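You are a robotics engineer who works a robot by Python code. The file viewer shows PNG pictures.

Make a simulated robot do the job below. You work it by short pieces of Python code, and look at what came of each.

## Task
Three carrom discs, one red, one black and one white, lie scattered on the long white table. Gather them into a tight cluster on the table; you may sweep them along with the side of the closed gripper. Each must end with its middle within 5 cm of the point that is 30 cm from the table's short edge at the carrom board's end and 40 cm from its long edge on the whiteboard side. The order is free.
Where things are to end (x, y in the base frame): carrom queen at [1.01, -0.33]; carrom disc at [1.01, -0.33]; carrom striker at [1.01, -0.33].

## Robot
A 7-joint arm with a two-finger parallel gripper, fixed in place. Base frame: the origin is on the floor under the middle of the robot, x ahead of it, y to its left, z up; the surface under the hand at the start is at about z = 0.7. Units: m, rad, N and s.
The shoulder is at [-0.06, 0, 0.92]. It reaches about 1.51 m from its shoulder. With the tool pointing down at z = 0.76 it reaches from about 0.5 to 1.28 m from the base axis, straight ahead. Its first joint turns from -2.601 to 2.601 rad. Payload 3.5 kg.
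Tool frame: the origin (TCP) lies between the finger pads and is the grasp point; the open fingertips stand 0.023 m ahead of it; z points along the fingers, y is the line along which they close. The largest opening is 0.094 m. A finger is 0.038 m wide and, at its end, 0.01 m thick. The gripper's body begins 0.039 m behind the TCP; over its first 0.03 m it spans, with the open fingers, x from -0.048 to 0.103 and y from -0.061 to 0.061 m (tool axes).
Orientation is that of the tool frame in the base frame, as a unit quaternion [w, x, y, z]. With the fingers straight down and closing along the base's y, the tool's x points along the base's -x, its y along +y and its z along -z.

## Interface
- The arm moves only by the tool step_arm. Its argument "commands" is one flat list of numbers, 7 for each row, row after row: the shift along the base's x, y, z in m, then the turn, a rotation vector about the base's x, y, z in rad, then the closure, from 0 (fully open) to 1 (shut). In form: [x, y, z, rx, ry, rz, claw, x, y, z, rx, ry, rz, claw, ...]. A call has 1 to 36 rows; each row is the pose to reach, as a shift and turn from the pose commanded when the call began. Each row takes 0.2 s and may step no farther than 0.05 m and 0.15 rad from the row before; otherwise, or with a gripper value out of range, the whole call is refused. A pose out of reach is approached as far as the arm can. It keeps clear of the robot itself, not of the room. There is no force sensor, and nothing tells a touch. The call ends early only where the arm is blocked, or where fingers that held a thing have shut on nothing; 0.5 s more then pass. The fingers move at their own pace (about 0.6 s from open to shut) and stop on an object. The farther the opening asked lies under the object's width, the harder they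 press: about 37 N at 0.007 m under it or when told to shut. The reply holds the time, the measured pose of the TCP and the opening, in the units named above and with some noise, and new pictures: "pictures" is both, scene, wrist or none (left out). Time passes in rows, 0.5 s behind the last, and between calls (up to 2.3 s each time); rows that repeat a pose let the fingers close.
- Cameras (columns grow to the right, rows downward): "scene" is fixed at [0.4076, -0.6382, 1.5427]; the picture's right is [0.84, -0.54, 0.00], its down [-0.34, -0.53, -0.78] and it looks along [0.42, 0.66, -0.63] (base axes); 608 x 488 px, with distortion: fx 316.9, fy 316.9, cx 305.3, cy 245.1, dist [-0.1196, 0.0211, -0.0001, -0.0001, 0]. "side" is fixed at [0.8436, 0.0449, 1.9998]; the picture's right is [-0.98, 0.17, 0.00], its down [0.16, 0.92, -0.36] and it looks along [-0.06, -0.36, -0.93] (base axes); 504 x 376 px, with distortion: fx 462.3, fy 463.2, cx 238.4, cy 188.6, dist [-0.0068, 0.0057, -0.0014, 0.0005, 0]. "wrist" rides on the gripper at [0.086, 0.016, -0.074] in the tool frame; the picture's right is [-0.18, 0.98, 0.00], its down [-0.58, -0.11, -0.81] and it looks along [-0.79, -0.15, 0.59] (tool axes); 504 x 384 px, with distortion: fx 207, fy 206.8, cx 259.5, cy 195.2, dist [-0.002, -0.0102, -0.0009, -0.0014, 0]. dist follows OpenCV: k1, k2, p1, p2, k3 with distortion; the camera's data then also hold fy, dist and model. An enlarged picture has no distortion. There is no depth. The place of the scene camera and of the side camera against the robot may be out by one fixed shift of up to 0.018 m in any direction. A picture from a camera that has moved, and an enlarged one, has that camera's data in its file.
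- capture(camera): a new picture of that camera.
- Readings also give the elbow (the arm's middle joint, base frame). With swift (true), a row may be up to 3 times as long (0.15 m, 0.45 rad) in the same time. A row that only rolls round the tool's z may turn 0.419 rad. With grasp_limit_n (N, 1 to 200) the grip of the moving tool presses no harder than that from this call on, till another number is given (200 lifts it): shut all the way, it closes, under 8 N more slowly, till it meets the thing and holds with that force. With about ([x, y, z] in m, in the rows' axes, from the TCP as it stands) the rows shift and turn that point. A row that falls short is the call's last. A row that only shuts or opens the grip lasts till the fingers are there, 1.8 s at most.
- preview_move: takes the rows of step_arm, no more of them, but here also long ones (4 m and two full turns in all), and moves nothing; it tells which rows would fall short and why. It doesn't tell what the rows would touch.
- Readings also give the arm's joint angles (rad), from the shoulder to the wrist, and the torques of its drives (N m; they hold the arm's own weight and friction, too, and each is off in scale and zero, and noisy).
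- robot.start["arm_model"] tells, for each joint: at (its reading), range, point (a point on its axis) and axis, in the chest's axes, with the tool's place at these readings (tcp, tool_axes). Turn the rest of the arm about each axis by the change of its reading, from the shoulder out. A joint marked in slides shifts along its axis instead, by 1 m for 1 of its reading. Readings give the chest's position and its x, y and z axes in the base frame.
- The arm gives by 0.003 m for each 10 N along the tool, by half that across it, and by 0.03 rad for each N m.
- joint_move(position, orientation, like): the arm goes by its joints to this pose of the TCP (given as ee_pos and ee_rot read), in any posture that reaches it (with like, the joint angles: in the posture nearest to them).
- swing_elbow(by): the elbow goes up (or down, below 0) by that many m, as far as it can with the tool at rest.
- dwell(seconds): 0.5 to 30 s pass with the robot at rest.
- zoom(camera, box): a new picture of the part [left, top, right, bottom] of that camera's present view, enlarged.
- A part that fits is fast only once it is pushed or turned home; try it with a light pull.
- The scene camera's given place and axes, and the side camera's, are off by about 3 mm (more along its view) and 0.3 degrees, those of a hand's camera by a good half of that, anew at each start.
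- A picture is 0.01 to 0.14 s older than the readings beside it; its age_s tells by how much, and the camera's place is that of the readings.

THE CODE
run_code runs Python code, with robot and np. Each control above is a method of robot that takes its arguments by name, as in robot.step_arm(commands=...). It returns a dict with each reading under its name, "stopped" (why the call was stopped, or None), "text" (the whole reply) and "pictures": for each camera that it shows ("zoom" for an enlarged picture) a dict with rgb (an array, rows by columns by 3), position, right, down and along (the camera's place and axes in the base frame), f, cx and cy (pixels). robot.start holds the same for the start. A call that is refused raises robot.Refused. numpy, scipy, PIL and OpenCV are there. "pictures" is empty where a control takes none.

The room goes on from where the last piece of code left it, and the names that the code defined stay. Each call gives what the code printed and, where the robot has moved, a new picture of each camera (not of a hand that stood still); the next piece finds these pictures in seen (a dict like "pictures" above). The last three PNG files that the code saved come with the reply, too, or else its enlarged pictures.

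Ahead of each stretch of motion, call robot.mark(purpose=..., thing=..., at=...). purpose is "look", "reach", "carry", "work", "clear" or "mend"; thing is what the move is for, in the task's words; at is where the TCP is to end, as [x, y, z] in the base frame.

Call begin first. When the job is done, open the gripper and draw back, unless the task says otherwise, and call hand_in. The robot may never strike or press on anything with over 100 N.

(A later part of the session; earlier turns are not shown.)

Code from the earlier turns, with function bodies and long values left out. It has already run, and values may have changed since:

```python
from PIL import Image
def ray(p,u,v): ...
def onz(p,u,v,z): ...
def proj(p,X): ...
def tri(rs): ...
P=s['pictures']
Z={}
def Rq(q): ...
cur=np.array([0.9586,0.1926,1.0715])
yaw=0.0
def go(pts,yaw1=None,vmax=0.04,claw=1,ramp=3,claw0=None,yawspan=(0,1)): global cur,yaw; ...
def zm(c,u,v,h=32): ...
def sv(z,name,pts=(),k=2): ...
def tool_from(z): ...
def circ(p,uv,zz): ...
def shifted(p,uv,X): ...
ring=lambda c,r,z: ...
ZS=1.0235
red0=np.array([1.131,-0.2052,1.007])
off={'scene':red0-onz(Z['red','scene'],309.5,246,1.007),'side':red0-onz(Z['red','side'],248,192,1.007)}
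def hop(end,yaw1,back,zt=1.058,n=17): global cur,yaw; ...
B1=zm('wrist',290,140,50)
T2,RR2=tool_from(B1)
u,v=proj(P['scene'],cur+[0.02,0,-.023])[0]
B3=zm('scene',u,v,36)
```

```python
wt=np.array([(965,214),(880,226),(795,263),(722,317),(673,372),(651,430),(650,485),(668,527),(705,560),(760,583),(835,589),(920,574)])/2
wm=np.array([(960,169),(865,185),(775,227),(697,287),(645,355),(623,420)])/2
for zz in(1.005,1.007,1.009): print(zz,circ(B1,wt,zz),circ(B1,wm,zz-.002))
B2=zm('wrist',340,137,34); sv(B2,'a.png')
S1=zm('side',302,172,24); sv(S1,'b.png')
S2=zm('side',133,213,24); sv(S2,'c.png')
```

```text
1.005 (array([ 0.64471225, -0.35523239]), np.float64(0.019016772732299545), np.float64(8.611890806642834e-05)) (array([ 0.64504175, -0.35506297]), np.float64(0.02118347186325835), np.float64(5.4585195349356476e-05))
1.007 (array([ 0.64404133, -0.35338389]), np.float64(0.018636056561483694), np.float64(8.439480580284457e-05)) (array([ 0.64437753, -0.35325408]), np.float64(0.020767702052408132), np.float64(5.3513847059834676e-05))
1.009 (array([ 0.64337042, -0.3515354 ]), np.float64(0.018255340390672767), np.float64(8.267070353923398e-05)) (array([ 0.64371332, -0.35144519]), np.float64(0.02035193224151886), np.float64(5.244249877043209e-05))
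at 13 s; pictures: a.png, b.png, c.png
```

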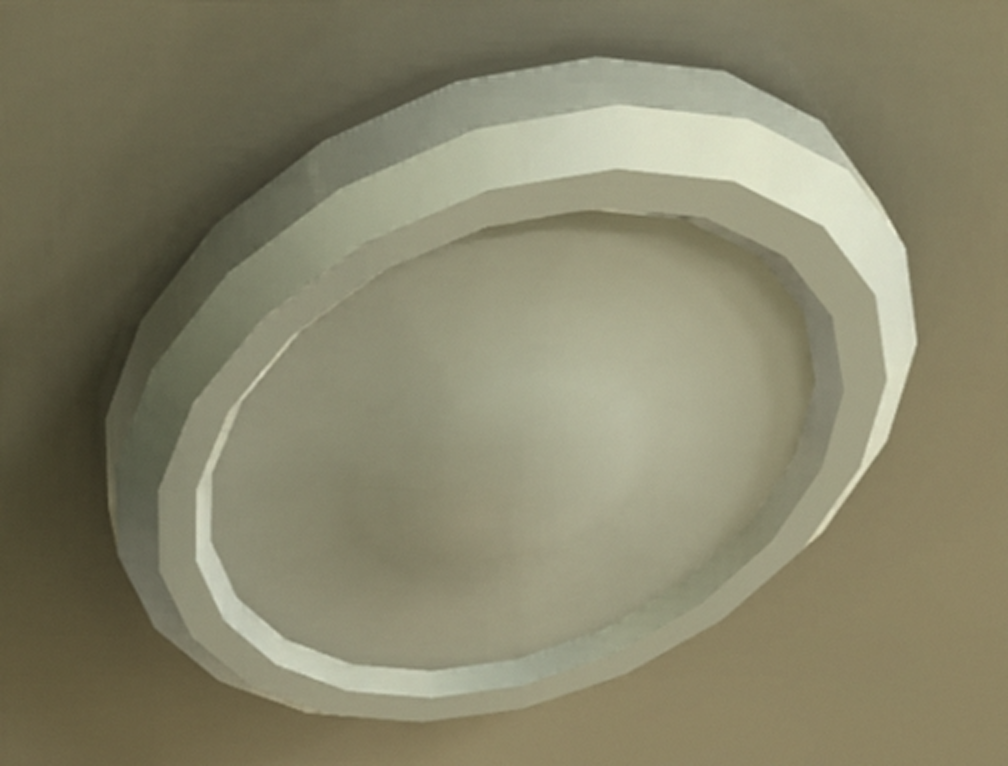

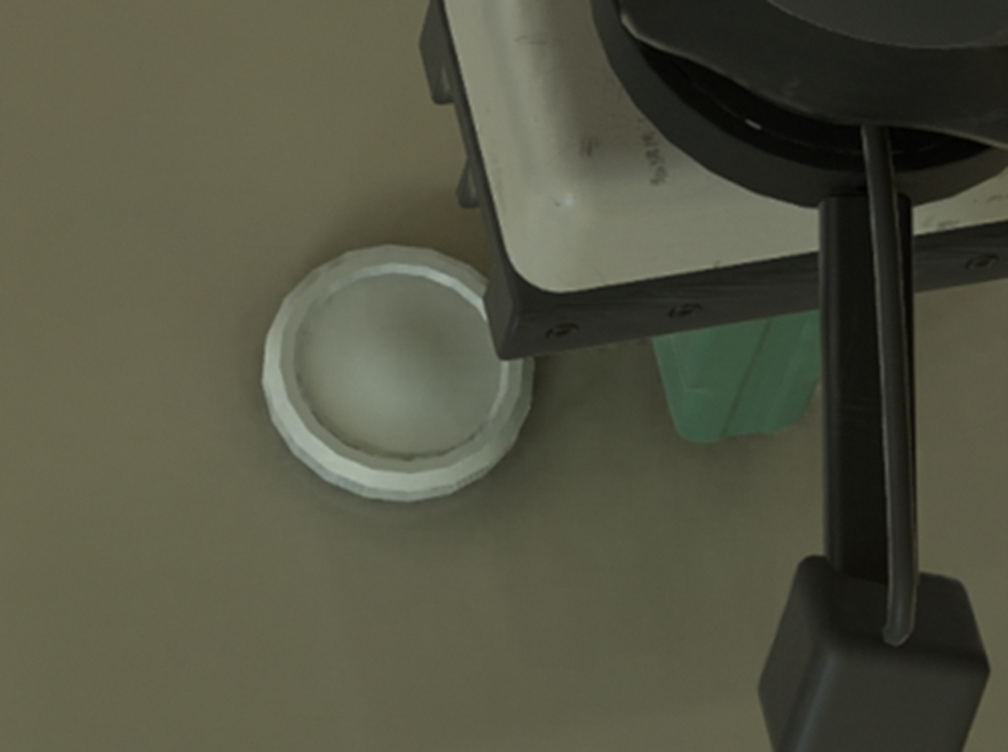

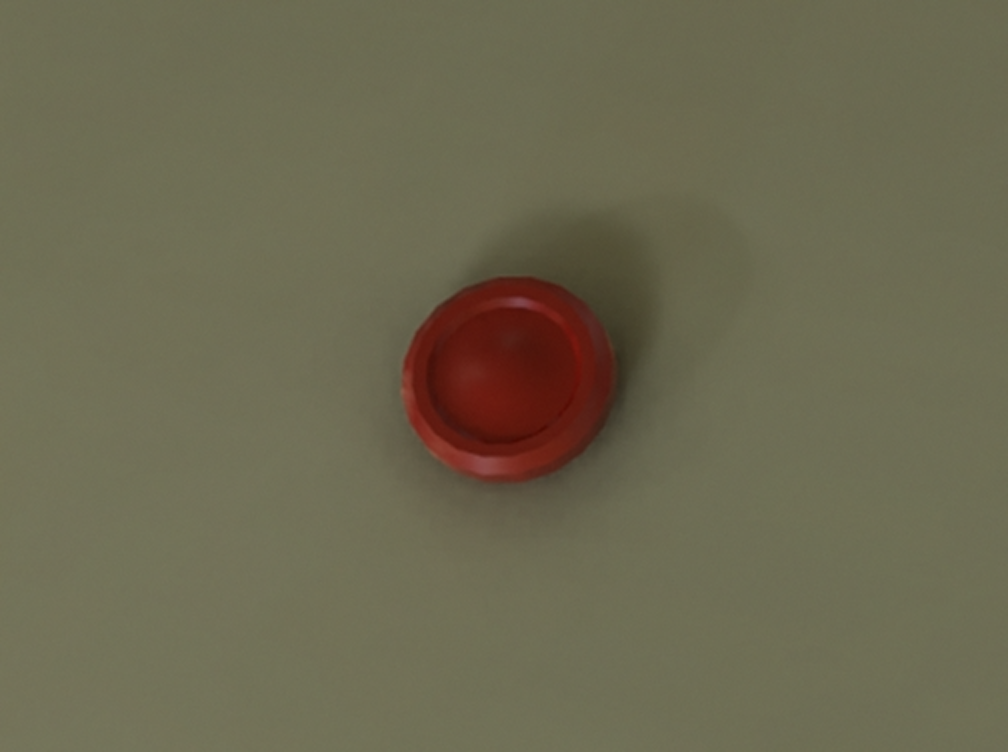

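```python
print('red',onz(S2,503/2,374/2,1.007)+off['side'])
robot.mark(purpose='work',thing='white carrom disc (striker)',at=[0.975,-0.351,ZS])
r=go([[0.604,-0.3535,1.023],[0.80,-0.352,1.0232]],vmax=0.02,ramp=5)
B1=zm('wrist',295,140,50); T2,RR2=tool_from(B1); print(T2)
sv(B1,'a.png',ring(T2+[0.0305,0,0],.0186,T2[2]-.018))
```

```text
red [ 1.0298795  -0.31348421  1.007     ]
15 rows; aim [ 0.8    -0.352   1.0232] 
 time: 16.5
ee_pos: [0.7996, -0.3526, 1.0243]
ee_rot: [0.0, 0.706, 0.709, -0.001]
finger_gap: 0.0
joint angles: [0.387, 1.861, 0.199, 0.23, -0.003, -1.861, 1.178]
joint torques: [3.27, 37.77, 9.9, 12.41, 0.74, 0.38, -0.4]
elbow: [0.7143, -0.3158, 1.1687]
joints allow a turn about the tool's z of: [1.745, -4.189]
chest position: [-0.0601, 0.0001, 0.9196]
chest axes: [[1.0, 0.0, 0.0002], [0.0, 1.0, 0.0004], [-0.0002, -0.0004, 1.0]]
[ 0.80168002 -0.35112933  1.02417935]
at 16 s; pictures: scene, wrist, side, a.png
```

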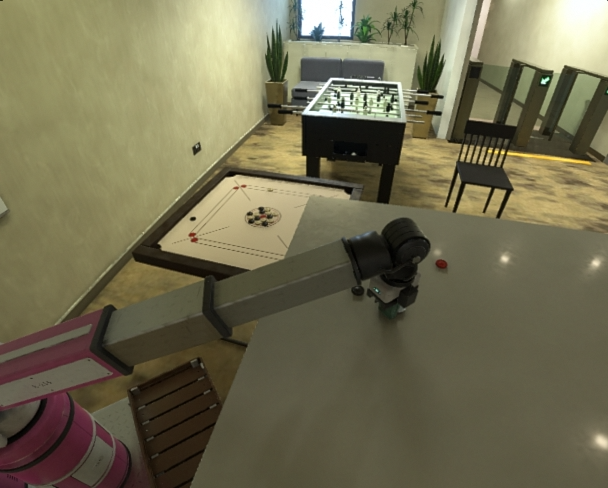

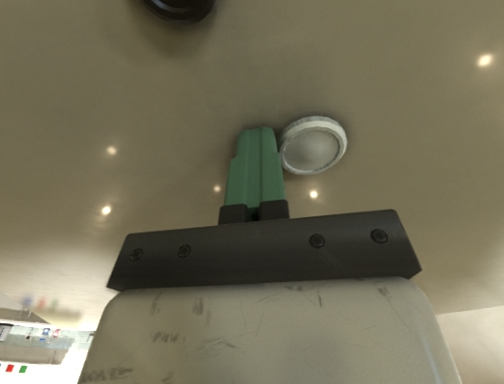

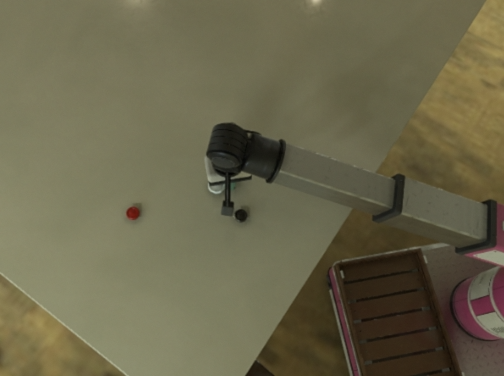

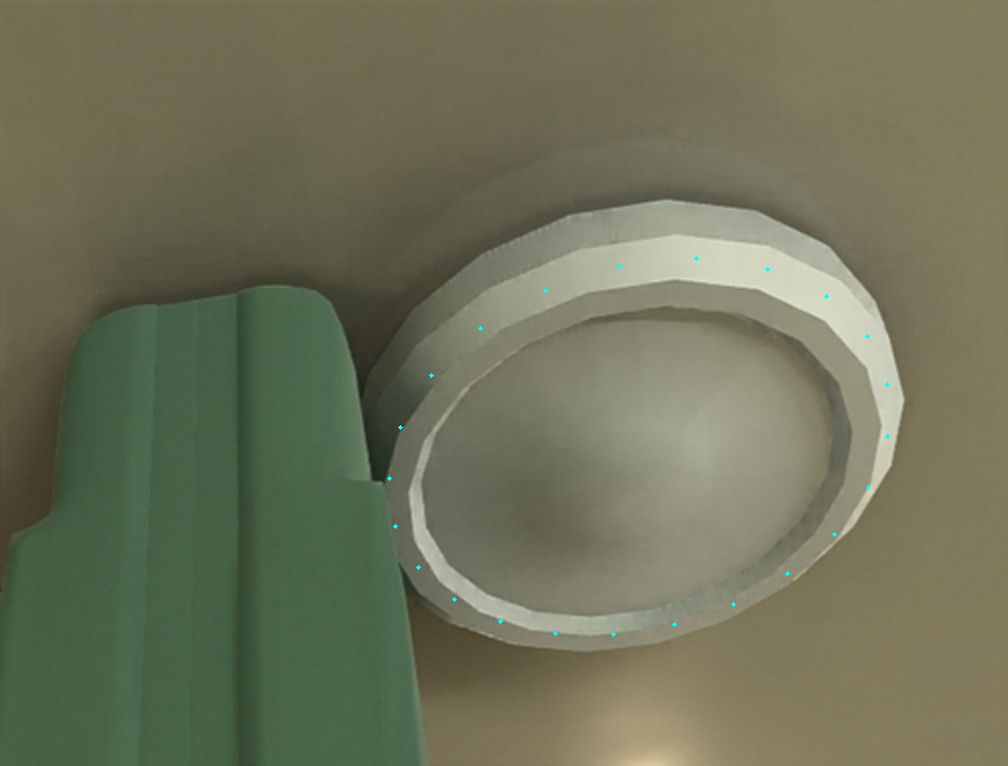

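```python
robot.mark(purpose='work',thing='white carrom disc (striker)',at=[0.977,-0.348,ZS])
r=go([[0.977,-0.348,ZS]],vmax=0.02,ramp=4)
B1=zm('wrist',320,110,75); T2,RR2=tool_from(B1); print(T2)
sv(B1,'a.png',ring(T2+[0.0305,0,0],.0186,T2[2]-.0175)+ring([1.030,-.3145],.0135,T2[2]-.0175))
```

```text
13 rows; aim [ 0.977  -0.348   1.0235] 
 time: 19.4
ee_pos: [0.9767, -0.3488, 1.0249]
ee_rot: [0.0, 0.706, 0.709, -0.001]
finger_gap: 0.0
joint angles: [0.323, 1.82, 0.279, 0.309, -0.003, -1.819, 1.243]
joint torques: [2.33, 43.58, 7.92, 10.33, 0.86, 0.45, -0.43]
elbow: [0.8809, -0.3172, 1.1738]
joints allow a turn about the tool's z of: [1.745, -4.189]
chest position: [-0.0599, 0.0001, 0.9196]
chest axes: [[1.0, 0.0, 0.0], [0.0, 1.0, 0.0004], [0.0, -0.0004, 1.0]]
[ 0.97860214 -0.3470773   1.02502272]
at 19 s; pictures: scene, wrist, side, a.png
```

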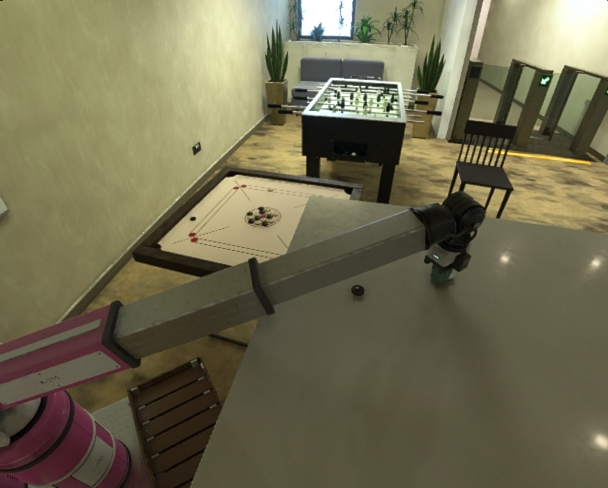

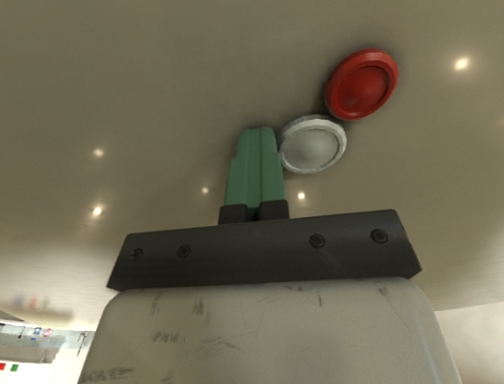

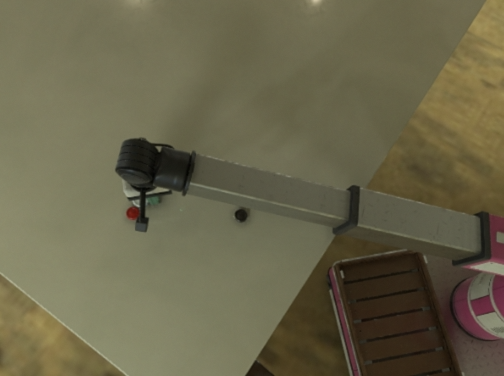

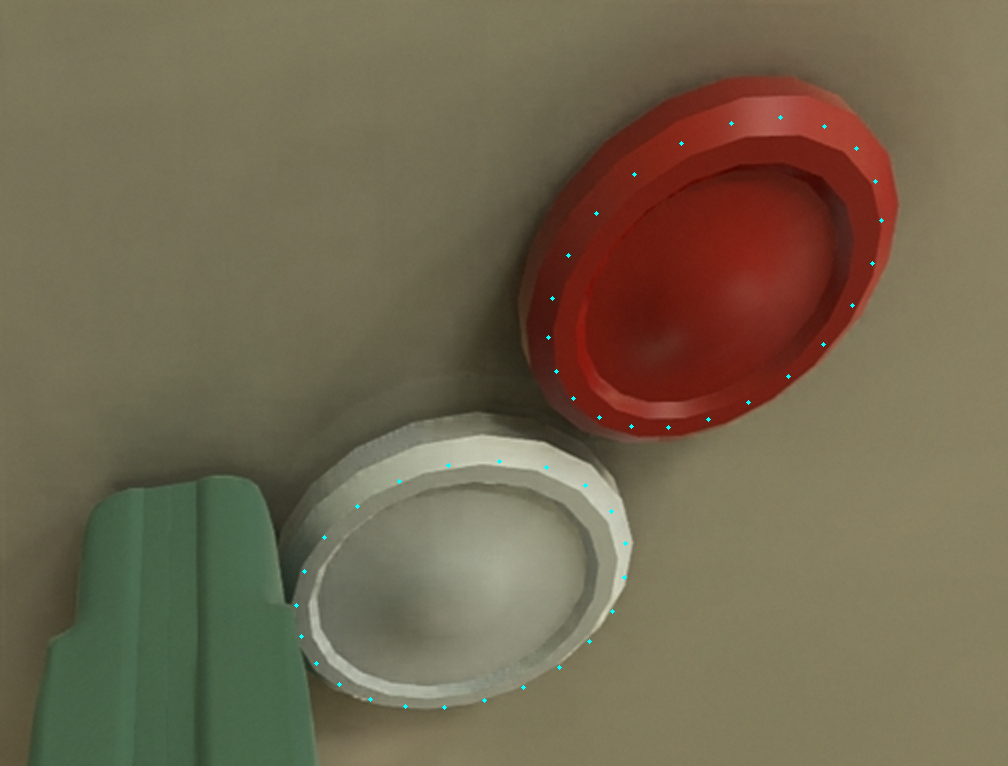

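```python
robot.mark(purpose='reach',thing='black carrom disc',at=[0.746,-0.259,1.028])
r=hop([0.746,-0.259,1.028],np.radians(-102.2),[-0.006,0],zt=1.054,n=13)
B1=zm('wrist',305,140,50); T2,RR2=tool_from(B1); print(T2)
sv(B1,'a.png',ring(T2+RR2@[0,.043,0],.0135,T2[2]-.0225))
```

```text
every row is in reach
time: 22.3
ee_pos: [0.7449, -0.2598, 1.0296]
ee_rot: [0.001, 0.778, 0.629, 0.001]
finger_gap: 0.0
joint angles: [0.311, 1.894, 0.161, 0.19, 0.002, -1.89, 1.471]
joint torques: [2.84, 35.5, 10.55, 13.07, 0.75, 0.51, -0.47]
elbow: [0.6548, -0.2311, 1.1719]
joints allow a turn about the tool's z of: [1.396, -1.396]
chest position: [-0.0601, 0.0003, 0.9196]
chest axes: [[1.0, 0.0, 0.0002], [0.0, 1.0, 0.0002], [-0.0002, -0.0002, 1.0]]
[ 0.74592214 -0.25759658  1.02953549]
at 22 s; pictures: scene, wrist, side, a.png
```

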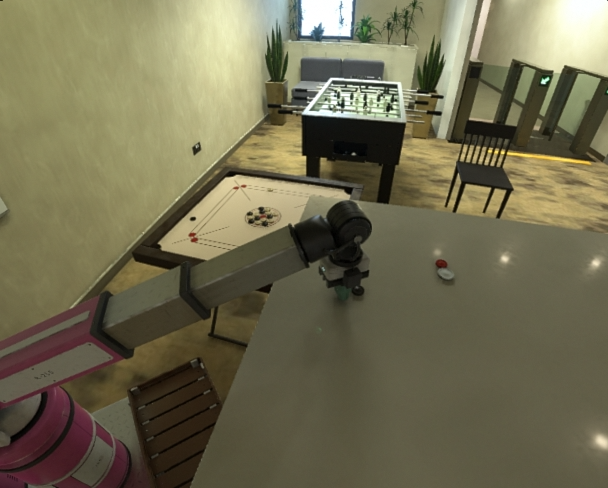

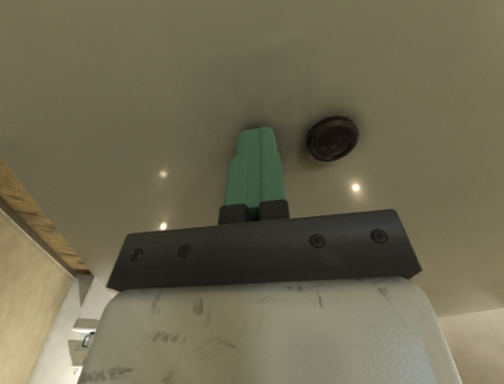

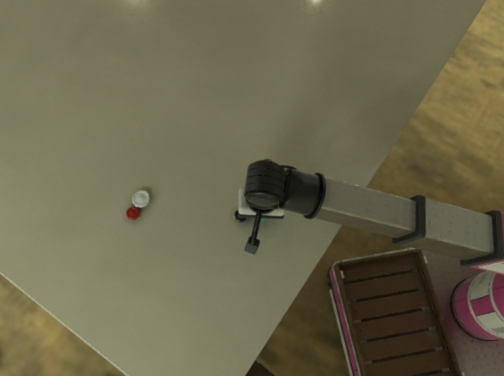

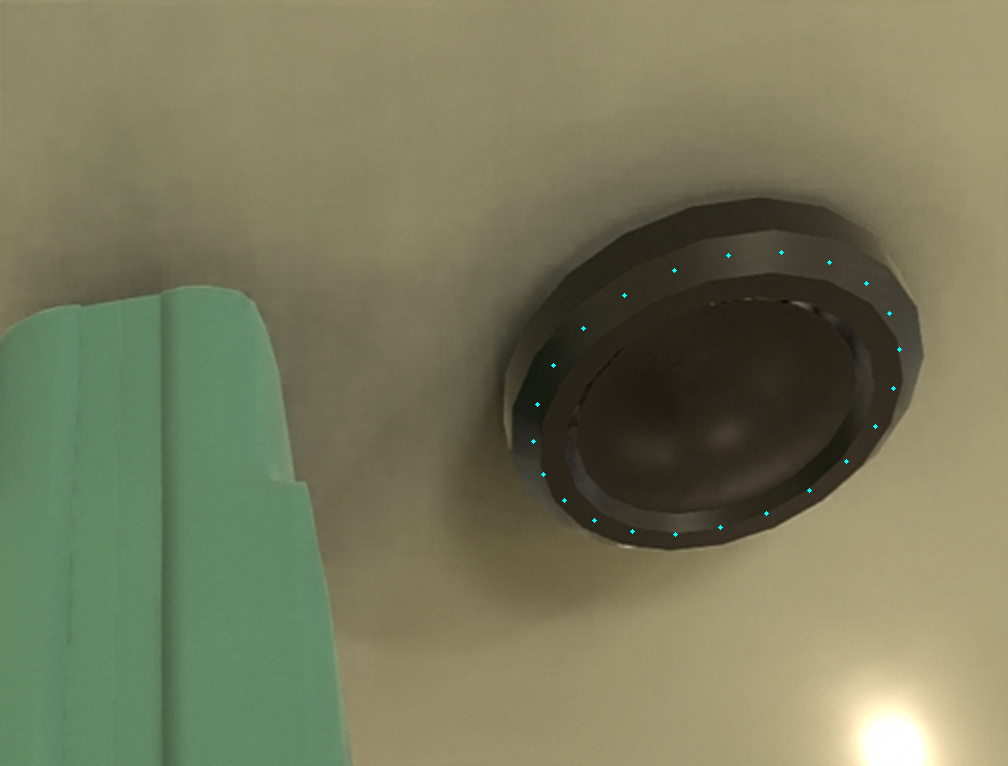

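```python
robot.mark(purpose='work',thing='black carrom disc',at=[0.970,-0.307,ZS])
r=go([[0.753,-0.2615,1.023],[0.970,-0.307,1.0232]],vmax=0.02,ramp=5)
B1=zm('wrist',320,150,65); T2,RR2=tool_from(B1); print(T2)
sv(B1,'a.png',ring([1.01,-.33],.05,1.007)+[np.array([1.01,-.33,1.007])])
```

```text
17 rows; aim [ 0.97   -0.307   1.0232] 
 time: 26.1
ee_pos: [0.9694, -0.3072, 1.0237]
ee_rot: [0.001, 0.778, 0.629, 0.001]
finger_gap: 0.0
joint angles: [0.29, 1.824, 0.271, 0.297, 0.002, -1.82, 1.492]
joint torques: [2.32, 42.58, 8.61, 11.71, 0.76, 0.41, -0.43]
elbow: [0.8789, -0.2806, 1.1714]
joints allow a turn about the tool's z of: [1.396, -4.363]
chest position: [-0.06, 0.0002, 0.9196]
chest axes: [[1.0, 0.0, 0.0001], [0.0, 1.0, 0.0003], [-0.0001, -0.0003, 1.0]]
[ 0.97047944 -0.30666338  1.02552241]
at 26 s; pictures: scene, wrist, side, a.png
```

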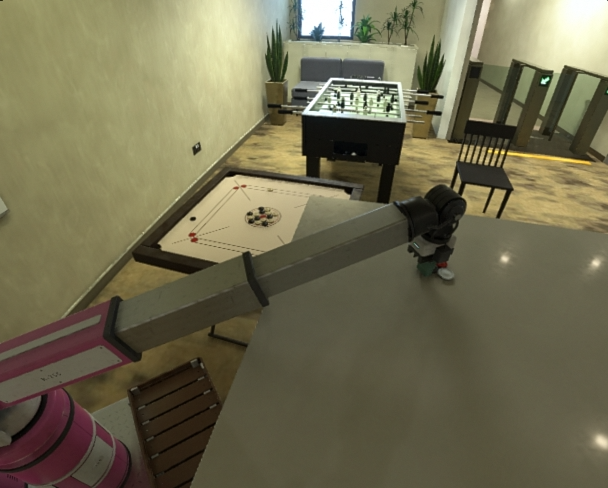

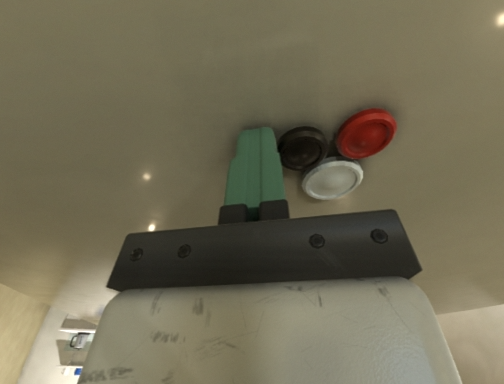

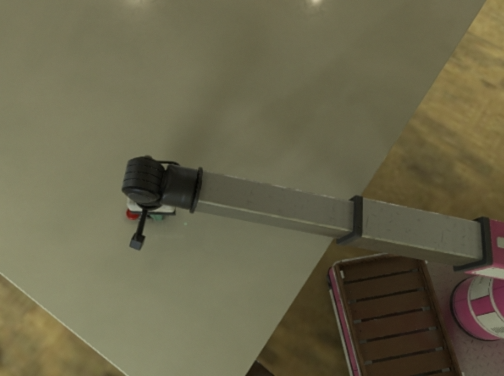

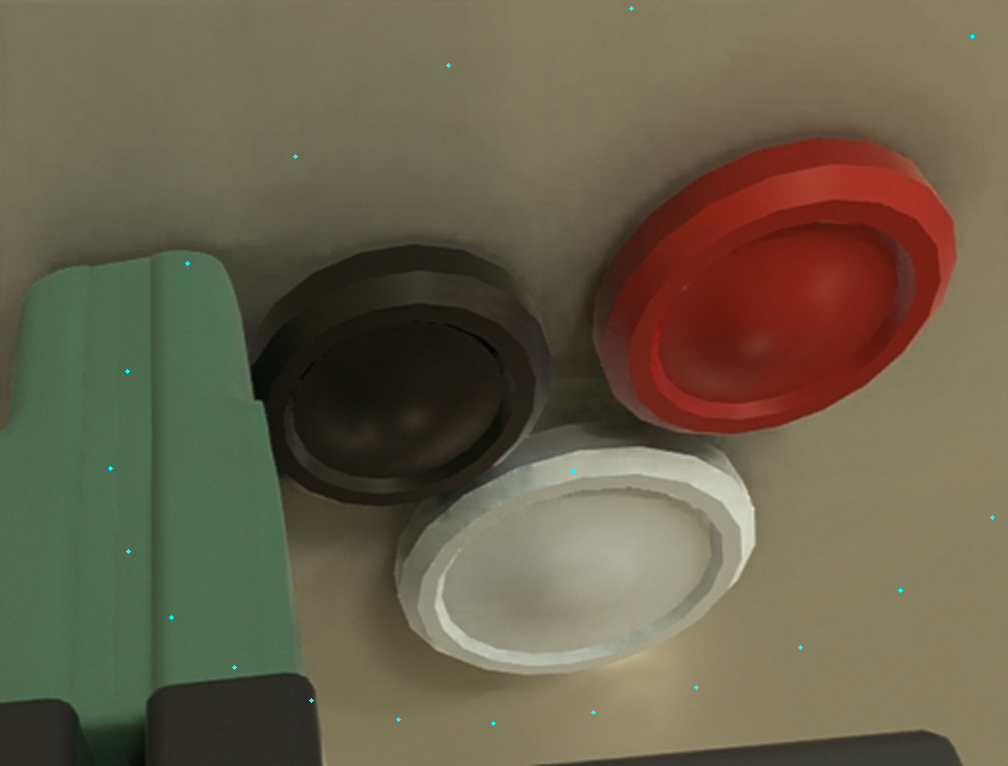

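```python
robot.mark(purpose='clear',thing='carrom discs',at=[0.88,-0.287,1.13])
r=go([[0.958,-0.3045,1.034],[0.88,-0.287,1.13]],vmax=0.03,ramp=3,claw=lambda k:float(np.clip(1-(k-.3)/.5,0,1)))
F1=zm('side',141,208,26); sv(F1,'a.png',[p-off['side'] for p in ring([1.01,-.33],.05,1.007)+[np.array([1.01,-.33,1.007])]])
F2=zm('scene',440,269,26); sv(F2,'b.png')
# goal from the table's own edges (side camera)
E=[onz(P['side'],*q,1.0)[:2]+off['side'][:2] for q in [(0,273),(127,375),(246,375),(486,0)]]
def nrm(a,b):
    d=(b-a)/np.linalg.norm(b-a); n=np.array([-d[1],d[0]]); return n if n@(np.array([1.01,-.33])-a)>0 else -n
n1,n2=nrm(E[0],E[1]),nrm(E[2],E[3]); G=np.linalg.solve([n1,n2],[n1@E[0]+.3,n2@E[2]+.4]); print('goal by edges',G)
```

```text
8 rows; aim [ 0.88  -0.287  1.13 ] 
 time: 28.2
ee_pos: [0.8788, -0.2877, 1.131]
ee_rot: [0.001, 0.777, 0.629, -0.002]
finger_gap: 0.0945
joint angles: [0.295, 1.944, 0.244, 0.271, -0.005, -1.943, 1.485]
joint torques: [2.75, 39.5, 13.09, 14.91, 0.69, 0.27, -0.41]
elbow: [0.7901, -0.261, 1.2658]
joints allow a turn about the tool's z of: [1.396, -1.047]
chest position: [-0.06, 0.0002, 0.9196]
chest axes: [[1.0, 0.0, 0.0001], [0.0, 1.0, 0.0003], [-0.0001, -0.0003, 1.0]]
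goal by edges [ 1.00647064 -0.33226322]
at 28 s; pictures: scene, wrist, side, a.png, b.png
```

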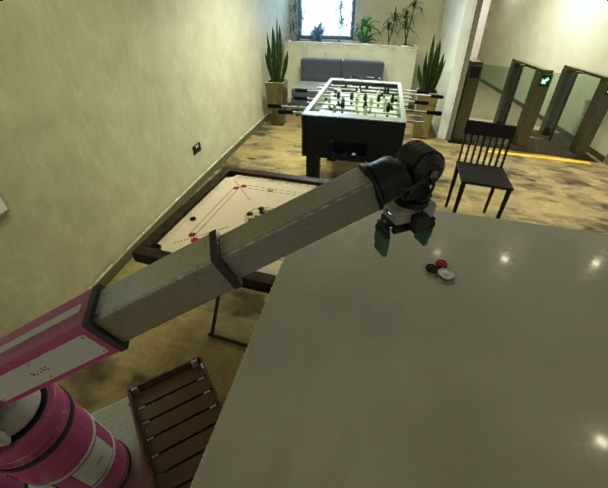

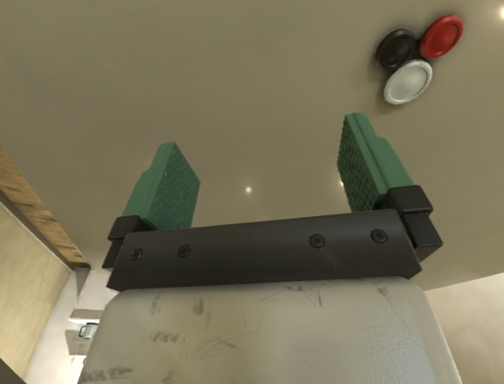

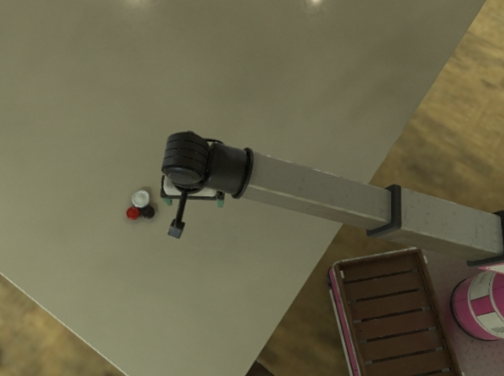

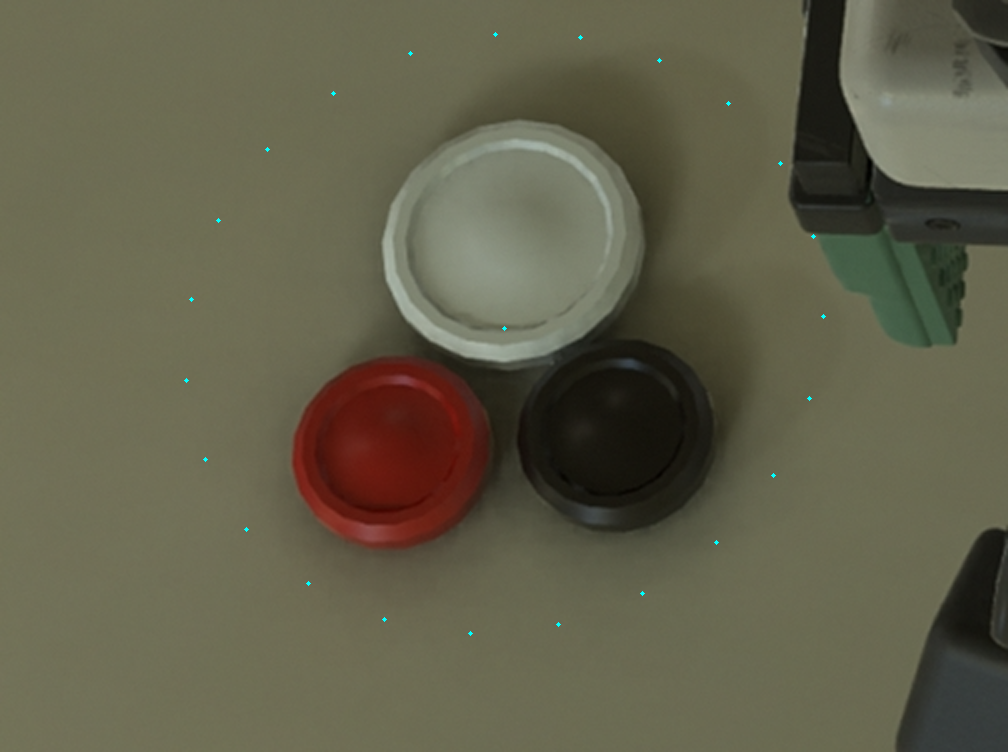

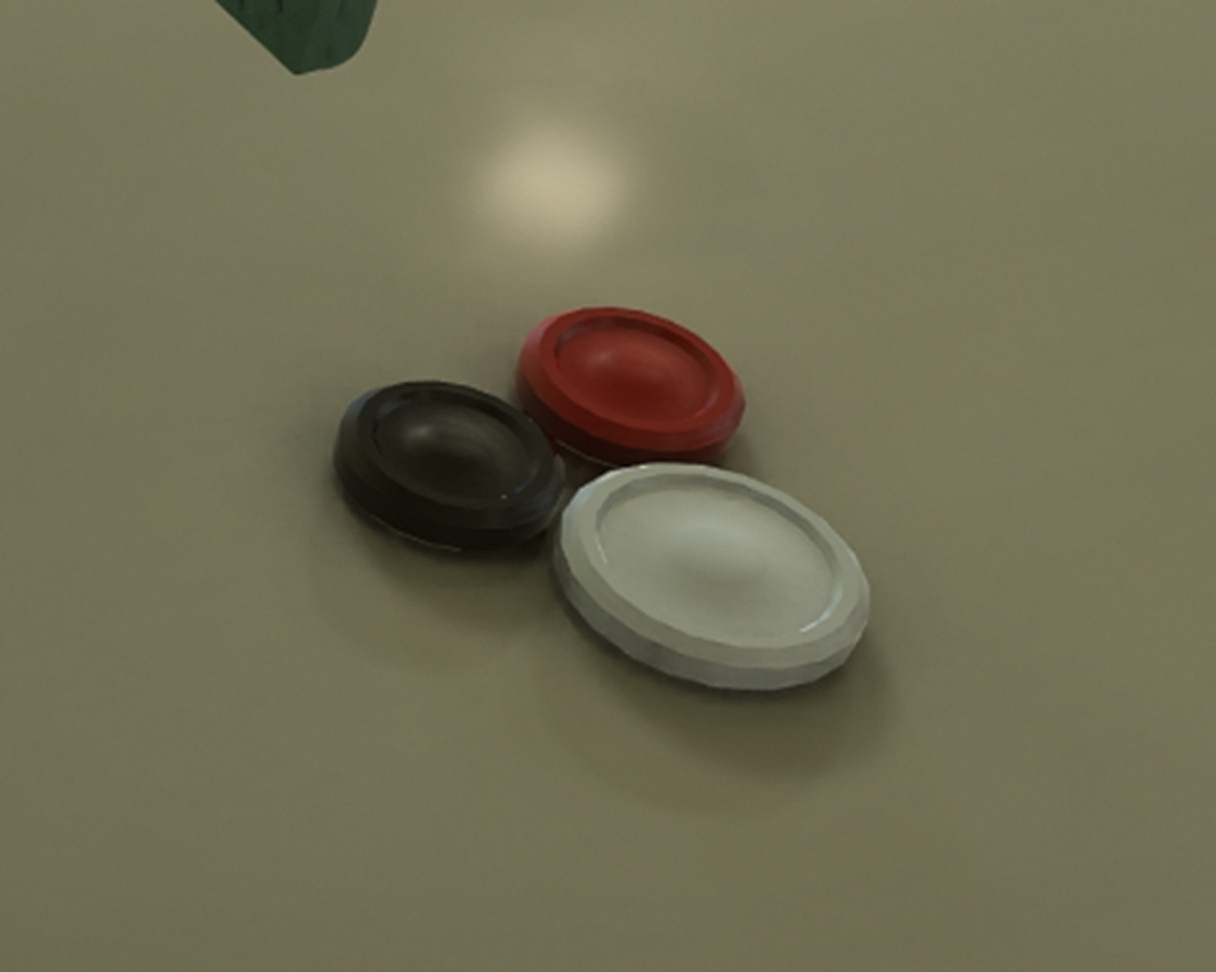

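```python
for n,q in dict(red=(387,447),black=(613,427),white=(509,235)).items():
    X=(onz(F1,q[0]/2,q[1]/2,1.007)+off['side'])[:2]; print(n,X,np.linalg.norm(X-[1.01,-.33]),np.linalg.norm(X-G))
```

```text
red [ 1.02991619 -0.31341367] 0.025918349045793782 0.030083207689439354
black [ 0.994829   -0.31053053] 0.02468236950622192 0.024654360652605893
white [ 1.0076681  -0.34525328] 0.015430495703790499 0.013045129550790001
at 28 s; pictures: none, as the robot has not moved
```

Request:
hand_in()

```text
Handed in.
```

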